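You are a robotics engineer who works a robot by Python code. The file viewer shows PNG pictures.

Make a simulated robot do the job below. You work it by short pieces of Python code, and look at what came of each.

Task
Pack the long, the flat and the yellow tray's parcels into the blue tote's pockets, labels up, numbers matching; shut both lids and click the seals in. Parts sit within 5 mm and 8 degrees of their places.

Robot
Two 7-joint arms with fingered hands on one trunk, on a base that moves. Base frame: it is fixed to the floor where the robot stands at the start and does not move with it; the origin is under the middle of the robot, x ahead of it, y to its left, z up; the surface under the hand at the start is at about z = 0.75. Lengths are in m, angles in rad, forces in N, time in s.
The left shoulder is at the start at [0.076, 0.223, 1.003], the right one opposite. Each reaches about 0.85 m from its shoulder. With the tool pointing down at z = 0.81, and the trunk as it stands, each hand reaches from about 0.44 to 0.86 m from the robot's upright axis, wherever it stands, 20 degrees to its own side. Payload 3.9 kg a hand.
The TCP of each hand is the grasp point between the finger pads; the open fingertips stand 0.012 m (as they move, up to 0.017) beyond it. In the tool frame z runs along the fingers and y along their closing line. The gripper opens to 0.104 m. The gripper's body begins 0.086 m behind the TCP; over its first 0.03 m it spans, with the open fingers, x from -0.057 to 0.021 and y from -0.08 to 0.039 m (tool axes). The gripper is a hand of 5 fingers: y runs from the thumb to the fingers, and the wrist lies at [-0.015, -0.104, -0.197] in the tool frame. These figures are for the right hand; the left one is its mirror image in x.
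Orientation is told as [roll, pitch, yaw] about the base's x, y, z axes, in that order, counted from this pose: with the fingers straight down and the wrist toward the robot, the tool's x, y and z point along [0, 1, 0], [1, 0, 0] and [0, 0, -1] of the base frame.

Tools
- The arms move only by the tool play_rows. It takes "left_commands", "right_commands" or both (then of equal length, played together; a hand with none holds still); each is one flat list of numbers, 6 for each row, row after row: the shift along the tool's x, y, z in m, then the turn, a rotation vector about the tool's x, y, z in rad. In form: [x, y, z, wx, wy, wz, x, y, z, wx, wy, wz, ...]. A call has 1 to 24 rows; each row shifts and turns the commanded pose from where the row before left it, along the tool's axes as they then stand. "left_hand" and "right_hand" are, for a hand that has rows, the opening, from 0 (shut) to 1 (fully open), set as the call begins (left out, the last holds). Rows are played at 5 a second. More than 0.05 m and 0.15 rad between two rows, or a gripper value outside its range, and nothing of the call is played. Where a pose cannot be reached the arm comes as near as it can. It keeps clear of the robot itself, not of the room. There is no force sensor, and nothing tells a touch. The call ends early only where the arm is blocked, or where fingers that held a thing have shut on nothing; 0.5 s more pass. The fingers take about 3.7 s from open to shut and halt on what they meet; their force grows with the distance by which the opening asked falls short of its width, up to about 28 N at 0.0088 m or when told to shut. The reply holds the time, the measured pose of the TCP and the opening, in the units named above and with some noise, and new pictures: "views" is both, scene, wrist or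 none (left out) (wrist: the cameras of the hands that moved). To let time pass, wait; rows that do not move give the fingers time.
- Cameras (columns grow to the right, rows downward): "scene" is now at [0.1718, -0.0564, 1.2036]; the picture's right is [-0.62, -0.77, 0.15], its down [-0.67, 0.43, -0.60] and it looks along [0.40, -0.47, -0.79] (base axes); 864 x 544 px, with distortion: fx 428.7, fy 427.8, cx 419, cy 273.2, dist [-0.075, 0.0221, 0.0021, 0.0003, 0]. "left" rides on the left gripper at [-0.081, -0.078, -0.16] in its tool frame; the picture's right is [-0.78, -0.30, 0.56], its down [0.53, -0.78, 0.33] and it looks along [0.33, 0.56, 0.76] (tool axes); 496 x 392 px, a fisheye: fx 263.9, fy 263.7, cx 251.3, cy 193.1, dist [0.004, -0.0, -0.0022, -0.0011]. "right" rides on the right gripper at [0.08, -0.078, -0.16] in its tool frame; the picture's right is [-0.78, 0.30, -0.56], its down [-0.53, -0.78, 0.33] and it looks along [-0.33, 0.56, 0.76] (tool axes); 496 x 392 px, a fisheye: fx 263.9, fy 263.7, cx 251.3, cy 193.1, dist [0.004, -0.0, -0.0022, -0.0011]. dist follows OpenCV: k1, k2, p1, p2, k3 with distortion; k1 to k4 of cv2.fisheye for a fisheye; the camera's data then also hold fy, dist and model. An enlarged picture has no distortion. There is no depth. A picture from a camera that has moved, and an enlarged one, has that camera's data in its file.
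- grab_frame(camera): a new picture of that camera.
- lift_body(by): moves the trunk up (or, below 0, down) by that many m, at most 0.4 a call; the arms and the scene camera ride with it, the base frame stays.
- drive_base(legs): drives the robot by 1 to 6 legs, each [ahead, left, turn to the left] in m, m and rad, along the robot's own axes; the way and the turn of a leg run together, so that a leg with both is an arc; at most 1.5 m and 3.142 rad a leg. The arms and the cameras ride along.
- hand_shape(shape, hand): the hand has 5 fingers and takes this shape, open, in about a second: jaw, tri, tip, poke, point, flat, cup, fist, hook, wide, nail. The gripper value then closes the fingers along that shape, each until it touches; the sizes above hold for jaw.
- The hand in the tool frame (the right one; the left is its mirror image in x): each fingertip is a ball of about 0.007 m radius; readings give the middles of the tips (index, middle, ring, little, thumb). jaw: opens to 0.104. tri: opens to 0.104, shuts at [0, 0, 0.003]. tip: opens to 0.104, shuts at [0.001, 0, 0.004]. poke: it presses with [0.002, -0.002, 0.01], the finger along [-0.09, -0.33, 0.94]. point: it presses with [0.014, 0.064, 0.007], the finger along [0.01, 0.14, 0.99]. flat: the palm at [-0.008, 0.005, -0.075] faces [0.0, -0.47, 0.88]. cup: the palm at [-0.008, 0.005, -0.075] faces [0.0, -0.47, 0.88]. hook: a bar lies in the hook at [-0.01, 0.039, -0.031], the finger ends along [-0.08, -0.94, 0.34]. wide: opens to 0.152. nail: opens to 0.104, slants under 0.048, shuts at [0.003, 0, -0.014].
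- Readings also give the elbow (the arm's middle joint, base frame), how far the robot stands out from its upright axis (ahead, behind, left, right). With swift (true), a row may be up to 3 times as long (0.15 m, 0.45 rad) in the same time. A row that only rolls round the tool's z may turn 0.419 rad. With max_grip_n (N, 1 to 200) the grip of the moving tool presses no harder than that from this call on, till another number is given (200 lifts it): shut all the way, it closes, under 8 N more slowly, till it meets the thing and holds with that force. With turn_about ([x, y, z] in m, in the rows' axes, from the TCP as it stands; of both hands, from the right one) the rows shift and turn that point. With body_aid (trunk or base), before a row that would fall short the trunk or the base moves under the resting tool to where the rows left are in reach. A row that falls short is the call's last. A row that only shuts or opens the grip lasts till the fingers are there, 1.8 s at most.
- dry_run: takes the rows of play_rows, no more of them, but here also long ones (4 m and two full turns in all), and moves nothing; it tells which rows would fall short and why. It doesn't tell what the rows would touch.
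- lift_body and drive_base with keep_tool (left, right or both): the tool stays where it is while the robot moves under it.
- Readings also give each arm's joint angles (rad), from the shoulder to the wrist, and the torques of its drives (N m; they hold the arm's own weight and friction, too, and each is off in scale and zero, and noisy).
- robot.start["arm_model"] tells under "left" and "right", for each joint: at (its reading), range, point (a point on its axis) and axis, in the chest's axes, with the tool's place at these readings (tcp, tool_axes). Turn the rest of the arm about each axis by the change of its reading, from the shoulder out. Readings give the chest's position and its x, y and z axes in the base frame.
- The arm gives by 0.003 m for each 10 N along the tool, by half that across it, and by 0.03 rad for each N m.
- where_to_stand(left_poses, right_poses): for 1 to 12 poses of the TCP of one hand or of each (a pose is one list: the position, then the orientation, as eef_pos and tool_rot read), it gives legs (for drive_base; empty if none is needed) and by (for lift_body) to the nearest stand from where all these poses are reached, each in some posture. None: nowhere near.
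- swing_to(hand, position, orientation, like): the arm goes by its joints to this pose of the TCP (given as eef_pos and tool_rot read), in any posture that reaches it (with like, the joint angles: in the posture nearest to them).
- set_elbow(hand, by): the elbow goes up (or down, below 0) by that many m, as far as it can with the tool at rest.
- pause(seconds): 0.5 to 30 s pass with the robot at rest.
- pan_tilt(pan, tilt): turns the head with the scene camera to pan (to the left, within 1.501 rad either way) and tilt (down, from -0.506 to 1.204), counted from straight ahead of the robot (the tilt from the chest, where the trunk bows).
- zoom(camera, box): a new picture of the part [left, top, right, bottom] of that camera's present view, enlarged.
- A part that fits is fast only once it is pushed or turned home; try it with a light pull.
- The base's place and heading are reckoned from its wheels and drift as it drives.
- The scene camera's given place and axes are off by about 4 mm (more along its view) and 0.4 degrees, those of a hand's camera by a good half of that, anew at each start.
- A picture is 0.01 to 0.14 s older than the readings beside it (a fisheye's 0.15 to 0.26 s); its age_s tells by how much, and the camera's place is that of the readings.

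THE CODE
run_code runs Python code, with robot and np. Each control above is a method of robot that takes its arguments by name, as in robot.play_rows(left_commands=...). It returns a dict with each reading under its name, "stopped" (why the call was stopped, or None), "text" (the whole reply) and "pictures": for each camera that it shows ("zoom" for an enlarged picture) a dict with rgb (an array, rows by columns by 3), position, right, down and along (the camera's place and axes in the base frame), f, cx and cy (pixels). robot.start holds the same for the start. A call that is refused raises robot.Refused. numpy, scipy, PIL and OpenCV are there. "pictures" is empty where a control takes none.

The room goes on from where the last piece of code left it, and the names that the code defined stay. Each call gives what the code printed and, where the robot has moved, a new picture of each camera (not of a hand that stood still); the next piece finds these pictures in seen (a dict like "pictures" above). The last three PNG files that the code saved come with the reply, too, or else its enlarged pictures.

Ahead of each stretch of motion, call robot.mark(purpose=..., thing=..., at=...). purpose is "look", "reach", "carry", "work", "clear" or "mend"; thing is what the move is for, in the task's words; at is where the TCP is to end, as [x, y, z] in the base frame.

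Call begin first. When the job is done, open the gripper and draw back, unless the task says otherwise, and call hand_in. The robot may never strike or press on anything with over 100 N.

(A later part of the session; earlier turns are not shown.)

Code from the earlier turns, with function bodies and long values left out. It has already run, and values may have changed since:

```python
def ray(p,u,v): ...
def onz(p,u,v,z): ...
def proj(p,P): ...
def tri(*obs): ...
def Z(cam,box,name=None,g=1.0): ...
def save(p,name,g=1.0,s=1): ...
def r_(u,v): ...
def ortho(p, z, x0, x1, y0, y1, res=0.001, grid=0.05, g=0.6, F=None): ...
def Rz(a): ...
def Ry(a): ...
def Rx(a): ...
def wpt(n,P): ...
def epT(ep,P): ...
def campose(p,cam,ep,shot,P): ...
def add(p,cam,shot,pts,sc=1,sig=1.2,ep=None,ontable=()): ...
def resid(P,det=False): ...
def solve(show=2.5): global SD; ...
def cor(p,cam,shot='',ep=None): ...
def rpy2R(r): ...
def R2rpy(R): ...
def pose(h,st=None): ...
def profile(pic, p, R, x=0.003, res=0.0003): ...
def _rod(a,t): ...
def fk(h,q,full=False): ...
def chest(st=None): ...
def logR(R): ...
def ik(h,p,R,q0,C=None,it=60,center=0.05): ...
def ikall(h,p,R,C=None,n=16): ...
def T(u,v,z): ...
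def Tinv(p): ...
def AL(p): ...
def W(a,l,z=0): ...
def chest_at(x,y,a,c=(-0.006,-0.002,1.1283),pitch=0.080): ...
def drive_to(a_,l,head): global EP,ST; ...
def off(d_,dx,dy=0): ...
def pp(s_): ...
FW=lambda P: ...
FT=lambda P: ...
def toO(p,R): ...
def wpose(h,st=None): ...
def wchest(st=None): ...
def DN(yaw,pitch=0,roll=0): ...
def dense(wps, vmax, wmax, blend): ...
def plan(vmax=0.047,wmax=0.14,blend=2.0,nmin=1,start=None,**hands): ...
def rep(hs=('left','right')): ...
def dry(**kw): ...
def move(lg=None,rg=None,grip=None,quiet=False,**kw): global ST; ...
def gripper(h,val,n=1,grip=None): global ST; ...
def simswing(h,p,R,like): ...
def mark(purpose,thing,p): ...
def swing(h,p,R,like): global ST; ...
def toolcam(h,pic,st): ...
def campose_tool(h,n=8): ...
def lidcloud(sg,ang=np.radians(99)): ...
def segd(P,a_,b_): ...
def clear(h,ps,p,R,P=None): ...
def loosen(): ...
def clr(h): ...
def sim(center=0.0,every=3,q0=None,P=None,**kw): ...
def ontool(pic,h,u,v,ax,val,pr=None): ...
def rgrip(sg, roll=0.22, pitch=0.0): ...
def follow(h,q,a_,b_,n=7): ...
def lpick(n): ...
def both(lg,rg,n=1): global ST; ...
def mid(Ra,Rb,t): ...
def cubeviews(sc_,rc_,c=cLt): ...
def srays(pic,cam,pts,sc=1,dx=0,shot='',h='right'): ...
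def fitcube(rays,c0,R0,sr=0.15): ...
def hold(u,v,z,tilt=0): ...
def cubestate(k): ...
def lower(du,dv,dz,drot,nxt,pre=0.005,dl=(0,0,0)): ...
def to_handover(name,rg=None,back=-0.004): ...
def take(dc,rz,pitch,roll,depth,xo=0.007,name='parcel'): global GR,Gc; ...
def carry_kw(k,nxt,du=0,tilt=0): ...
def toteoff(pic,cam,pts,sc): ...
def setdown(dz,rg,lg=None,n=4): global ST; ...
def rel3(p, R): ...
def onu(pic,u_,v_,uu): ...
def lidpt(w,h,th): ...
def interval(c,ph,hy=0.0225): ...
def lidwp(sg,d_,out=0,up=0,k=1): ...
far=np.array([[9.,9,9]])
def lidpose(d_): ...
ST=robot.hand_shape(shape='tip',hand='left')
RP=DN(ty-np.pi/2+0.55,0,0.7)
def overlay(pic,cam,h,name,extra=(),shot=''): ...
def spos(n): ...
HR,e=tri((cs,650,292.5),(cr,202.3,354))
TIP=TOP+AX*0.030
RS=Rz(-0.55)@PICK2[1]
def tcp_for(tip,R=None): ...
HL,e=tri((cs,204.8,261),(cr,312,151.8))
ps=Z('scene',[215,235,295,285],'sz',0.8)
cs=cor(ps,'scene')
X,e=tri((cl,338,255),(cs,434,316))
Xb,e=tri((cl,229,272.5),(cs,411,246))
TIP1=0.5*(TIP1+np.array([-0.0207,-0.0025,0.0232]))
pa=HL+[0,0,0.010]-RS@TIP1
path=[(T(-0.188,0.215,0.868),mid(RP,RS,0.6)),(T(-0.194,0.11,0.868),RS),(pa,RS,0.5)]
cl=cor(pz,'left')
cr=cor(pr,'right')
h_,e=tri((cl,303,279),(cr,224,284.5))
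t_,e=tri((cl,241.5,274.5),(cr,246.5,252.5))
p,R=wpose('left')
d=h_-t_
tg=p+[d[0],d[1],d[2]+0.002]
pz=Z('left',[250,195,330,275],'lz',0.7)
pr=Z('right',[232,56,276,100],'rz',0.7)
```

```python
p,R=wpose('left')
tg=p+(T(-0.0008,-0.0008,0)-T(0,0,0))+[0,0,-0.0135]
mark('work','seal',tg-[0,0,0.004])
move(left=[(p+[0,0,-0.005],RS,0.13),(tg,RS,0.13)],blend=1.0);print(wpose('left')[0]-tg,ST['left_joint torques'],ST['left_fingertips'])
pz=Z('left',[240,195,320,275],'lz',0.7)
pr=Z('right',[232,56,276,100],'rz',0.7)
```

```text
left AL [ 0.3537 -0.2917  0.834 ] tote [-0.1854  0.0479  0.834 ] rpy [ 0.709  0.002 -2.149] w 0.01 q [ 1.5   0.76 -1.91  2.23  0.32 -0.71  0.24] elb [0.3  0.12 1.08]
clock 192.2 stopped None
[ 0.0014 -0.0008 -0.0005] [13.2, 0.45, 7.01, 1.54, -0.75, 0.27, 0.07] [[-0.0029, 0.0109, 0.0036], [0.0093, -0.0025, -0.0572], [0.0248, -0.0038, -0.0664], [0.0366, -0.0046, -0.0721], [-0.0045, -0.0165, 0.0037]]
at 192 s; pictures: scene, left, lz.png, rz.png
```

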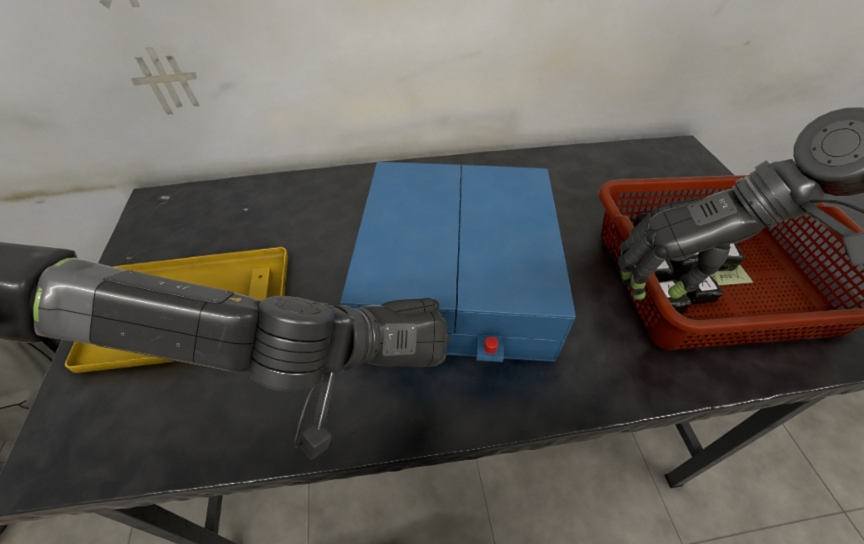

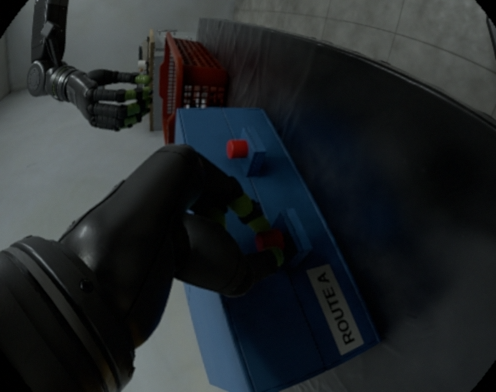

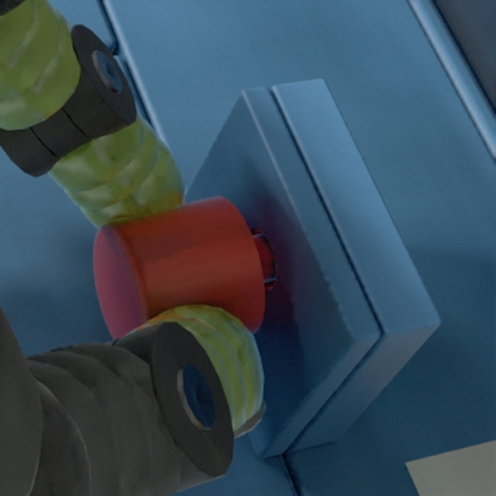

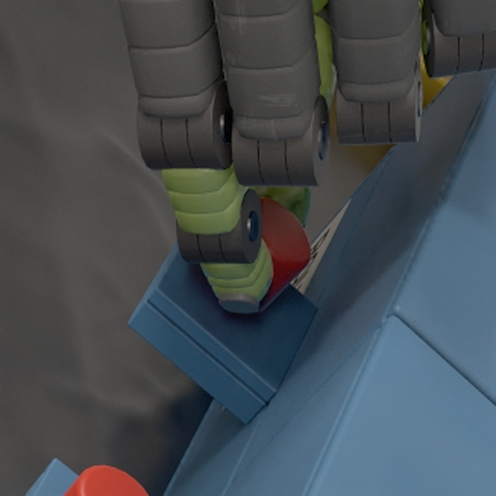

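```python
p,R=wpose('left')
tg=p+(T(-0.0005,-0.0005,0)-T(0,0,0))+[0,0,-0.0135]
move(left=[(tg,R,0.08)],grip=22,lg=0.0);print(wpose('left')[0]-tg,ST['left_joint torques'],ST['left_fingertips'])
pz=Z('left',[240,195,320,275],'lz',0.7)
pr=Z('right',[232,56,276,100],'rz',0.7)
```

```text
left AL [ 0.3502 -0.2916  0.8273] tote [-0.1888  0.0471  0.8273] rpy [ 0.713  0.    -2.149] w 0.0101 q [ 1.49  0.76 -1.93  2.22  0.28 -0.71  0.27] elb [0.3  0.12 1.08]
clock 193.5 stopped None
[-0.0026  0.0014  0.0068] [8.52, -1.13, 3.49, -0.32, 0.16, -0.03, 0.24] [[-0.0012, 0.0098, 0.0031], [0.0093, -0.0025, -0.0572], [0.0248, -0.0038, -0.0664], [0.0366, -0.0046, -0.0721], [-0.0006, -0.0154, 0.0024]]
at 194 s; pictures: scene, left, lz.png, rz.png
```

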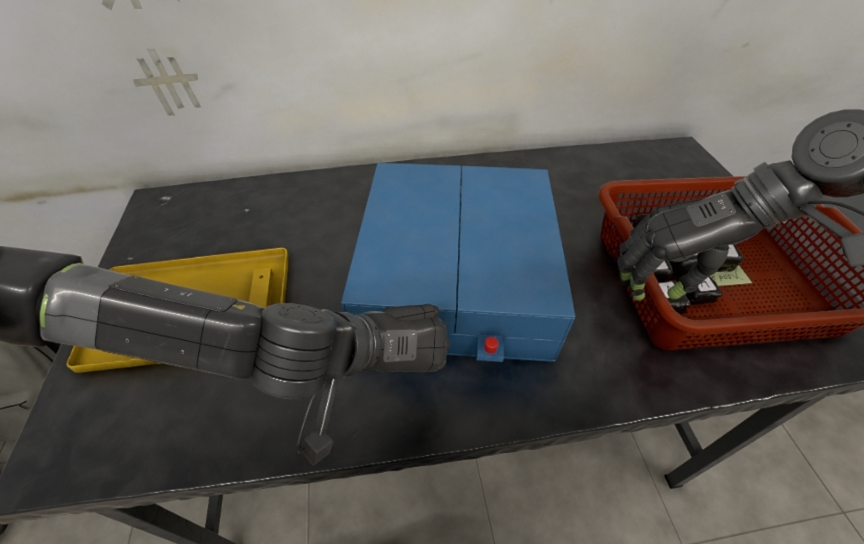

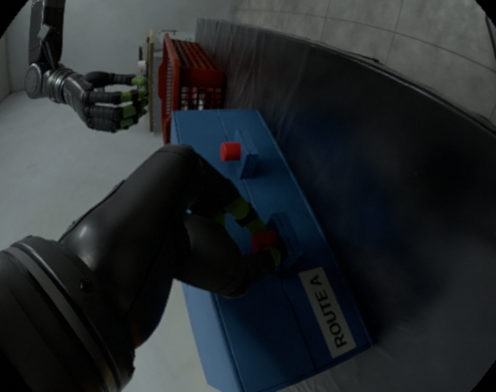

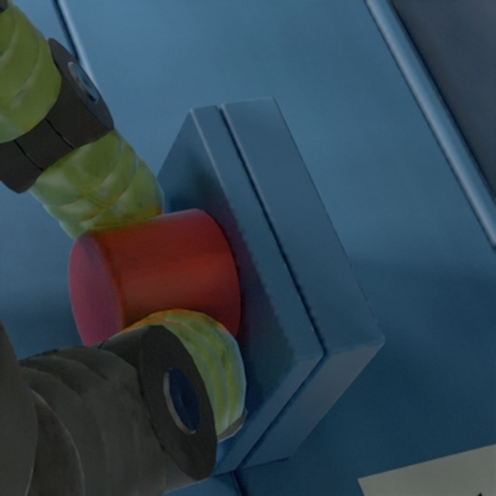

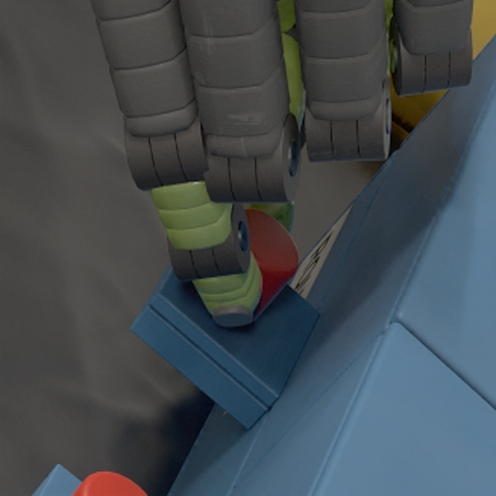

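```python
p,R=wpose('left')
move(left=[(p+[0,0,0.0135],R,0.1)],grip=12,lg=0.0);print(wpose('left')[0]-p);print('tq',ST['left_joint torques'],ST['left_fingertips'])
pz=Z('left',[240,195,320,275],'lz',0.7)
pr=Z('right',[232,56,276,100],'rz',0.7)
```

```text
left AL [ 0.3509 -0.2916  0.8298] tote [-0.1881  0.0473  0.8298] rpy [ 0.696  0.002 -2.147] w 0.0111 q [ 1.51  0.76 -1.93  2.23  0.32 -0.71  0.26] elb [0.3  0.12 1.08]
clock 194.7 stopped None
[ 0.0007 -0.0002  0.0025]
tq [17.4, 0.31, 10.49, 0.8, -1.81, 0.15, -0.19] [[-0.0029, 0.0101, 0.0043], [0.0092, -0.0033, -0.0587], [0.0248, -0.0038, -0.0664], [0.0366, -0.0046, -0.0721], [-0.0025, -0.0166, 0.0027]]
at 195 s; pictures: scene, lz.png, rz.png
```

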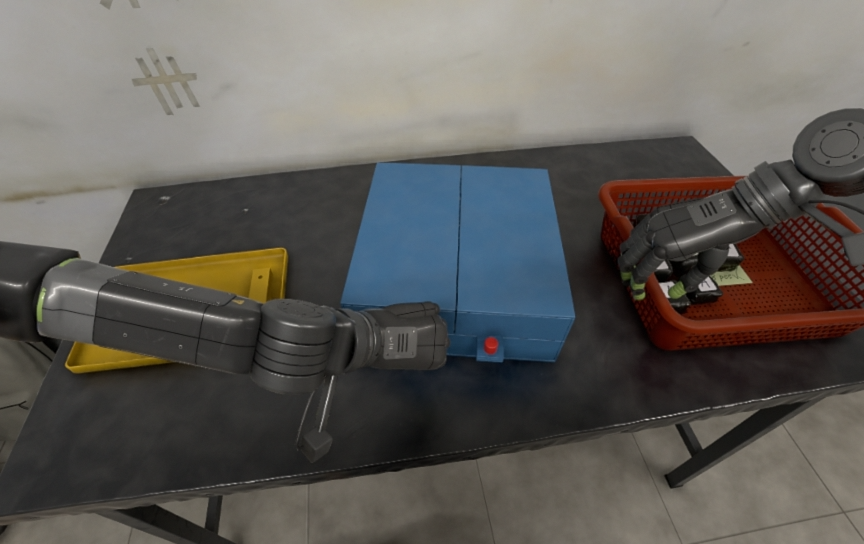

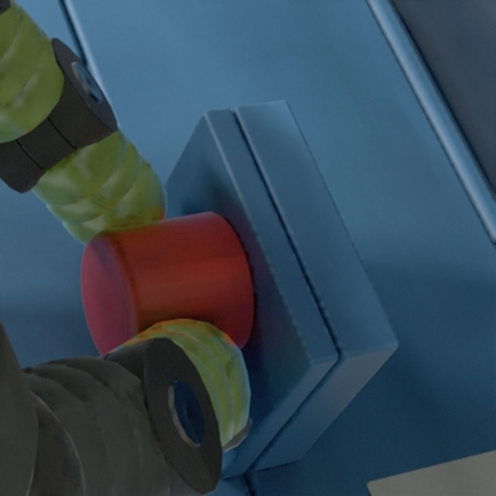

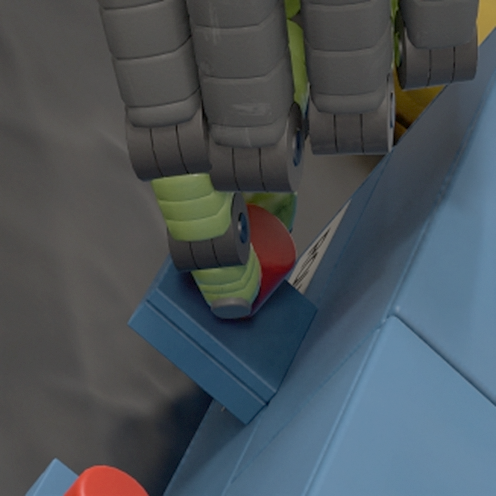

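```python
p,R=wpose('left');end=T(-0.19,0.19,0.95)
mark('clear','seal',end)
move(left=[(p+[0,0,-0.004],R,0.1)],lg=0.35,grip=15,quiet=True)
print(ST['left_gripper_width'])
if ST['left_gripper_width']<0.021: gripper('left',0.35,1)
q,Q=wpose('right')
pl=[(T(-0.198,0.05,0.875),RS,0.7),(end,mid(RS,RP,0.4))];prr=[(T(-0.15,-0.27,0.96),Q)]
sim(P=far,every=2,left=pl,right=prr)
move(left=pl,right=prr,lg=0.8,rg=0.65,blend=1.5)
ps=Z('scene',[385,305,525,385],'sz')
ps2=Z('scene',[300,140,640,390],'sz2')
pr=Z('right',[180,40,300,160],'rz',0.7)
```

```text
0.0322
left 0 [-0.186  0.048  0.83 ] [ 1.5   0.75 -1.93  2.22  0.31 -0.71  0.26] 0.0 mg 0.29 [0.31 0.12 1.08] clr 14.72
left 2 [-0.193  0.052  0.859] [ 1.58  0.78 -1.92  2.29  0.39 -0.74  0.25] 0.0 mg 0.22 [0.31 0.13 1.1 ] clr 14.704
left 4 [-0.195  0.111  0.908] [ 1.75  0.98 -1.94  2.41  0.56 -0.74  0.19] 0.0 mg 0.11 [0.27 0.19 1.14] clr 14.654
left 6 [-0.191  0.181  0.945] [ 1.94  1.22 -1.99  2.45  0.81 -0.7   0.  ] 0.0 mg 0.07 [0.21 0.24 1.16] clr 14.624
left 7 [-0.19  0.19  0.95] [ 1.97  1.25 -2.    2.45  0.85 -0.7  -0.04] 0.0 mg 0.07 [0.2  0.25 1.16] clr 14.622
right 0 [-0.144 -0.25   0.909] [ 1.58  1.04 -1.54  1.57  2.12 -1.24 -1.15] 0.0 mg 0.74 [ 0.02 -0.76  1.12] clr 15.285
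right 2 [-0.145 -0.254  0.918] [ 1.59  1.05 -1.53  1.57  2.12 -1.26 -1.15] 0.0 mg 0.74 [ 0.02 -0.76  1.12] clr 15.285
right 4 [-0.148 -0.262  0.94 ] [ 1.63  1.06 -1.52  1.57  2.14 -1.31 -1.14] 0.0 mg 0.7 [ 0.01 -0.77  1.13] clr 15.285
right 6 [-0.15  -0.269  0.958] [ 1.66  1.08 -1.5   1.56  2.15 -1.35 -1.13] 0.0 mg 0.65 [ 0.01 -0.77  1.13] clr 15.285
right 7 [-0.15 -0.27  0.96] [ 1.67  1.08 -1.5   1.56  2.16 -1.36 -1.13] 0.0 mg 0.65 [ 0.01 -0.77  1.13] clr 15.285
left AL [ 0.3819 -0.1529  0.9476] tote [-0.19    0.1894  0.9476] rpy [ 0.708 -0.008 -1.922] w 0.0824 q [ 1.95  1.26 -1.98  2.45  0.84 -0.7  -0.04] elb [0.19 0.24 1.15]
right AL [ 0.3154 -0.6098  0.9587] tote [-0.1491 -0.2705  0.9587] rpy [0.   0.   0.99] w 0.0962 q [ 1.66  1.08 -1.48  1.57  2.15 -1.36 -1.12] elb [ 0.01 -0.77  1.13]
clock 197.7 stopped None
at 198 s; pictures: scene, right, left, sz.png, sz2.png, rz.png
```

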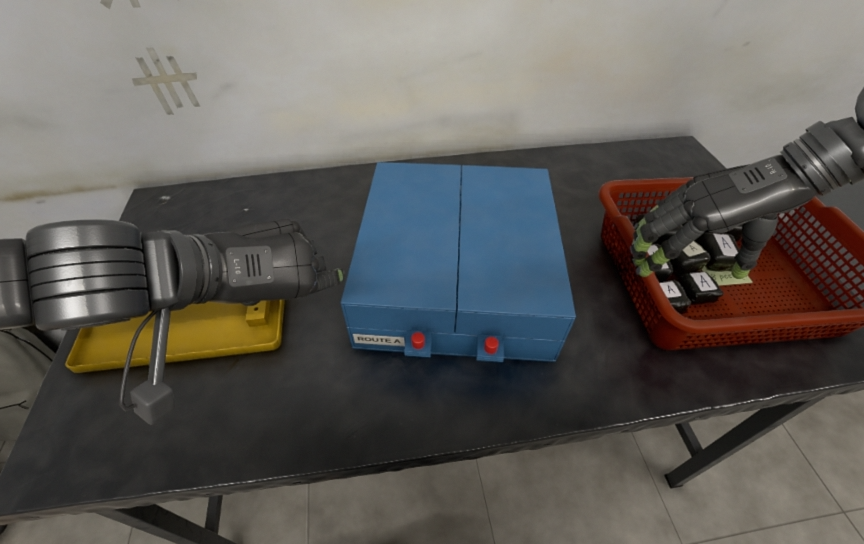

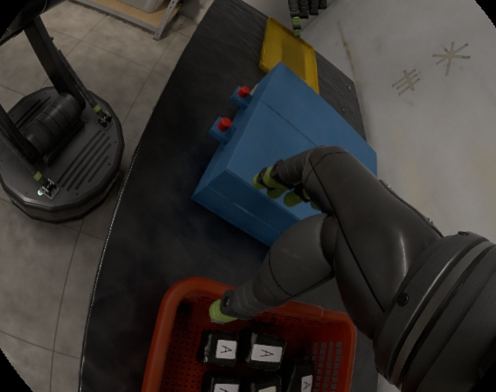

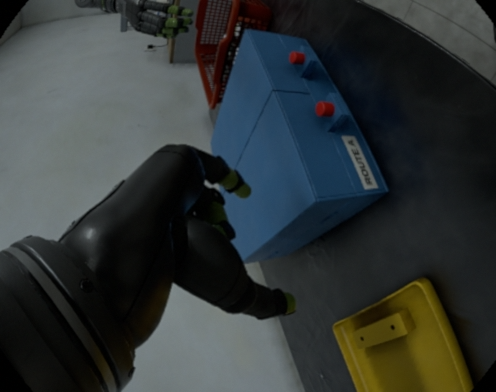

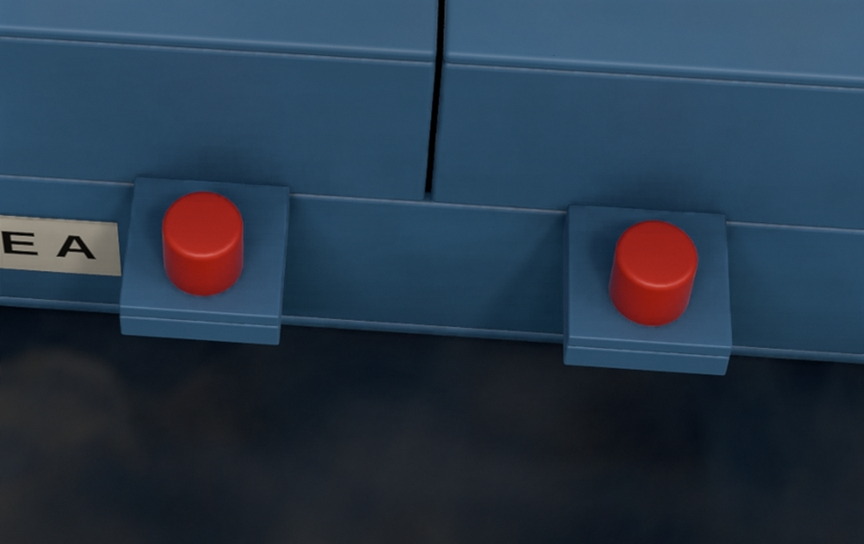

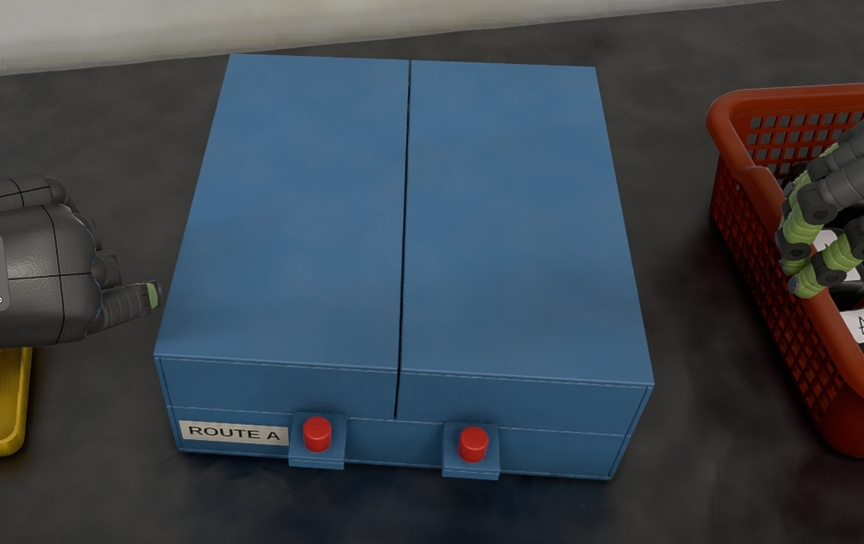

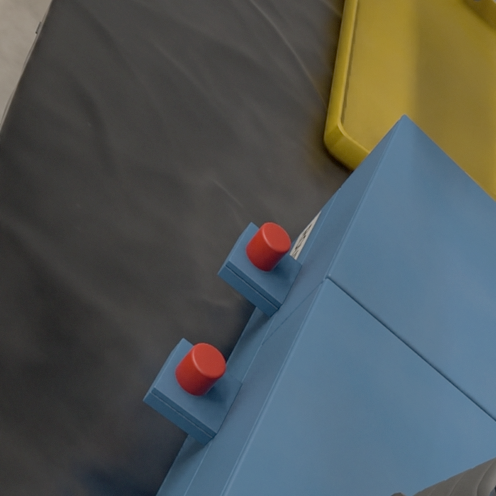

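```python
cs=cor(ps,'scene');cr=cor(pr,'right')
for n,a,b,H in [('L',(203,223),(275.5,237.5),HL),('R',(656,254),(208.5,360.5),HR)]:
    X,e=tri((cs,*a),(cr,*b));print(n,Tinv(X),(X-H).round(4),e)
```

```text
L [-0.1844  0.0488  0.8302] [ 0.0009 -0.0006  0.0144] [0.0, 0.0]
R [-0.1846 -0.0507  0.8298] [ 0.0005 -0.0002  0.0151] [0.0001, 0.0001]
at 198 s; pictures: none, as the robot has not moved
```

Request:
hand_in()

```text
Handed in.
```

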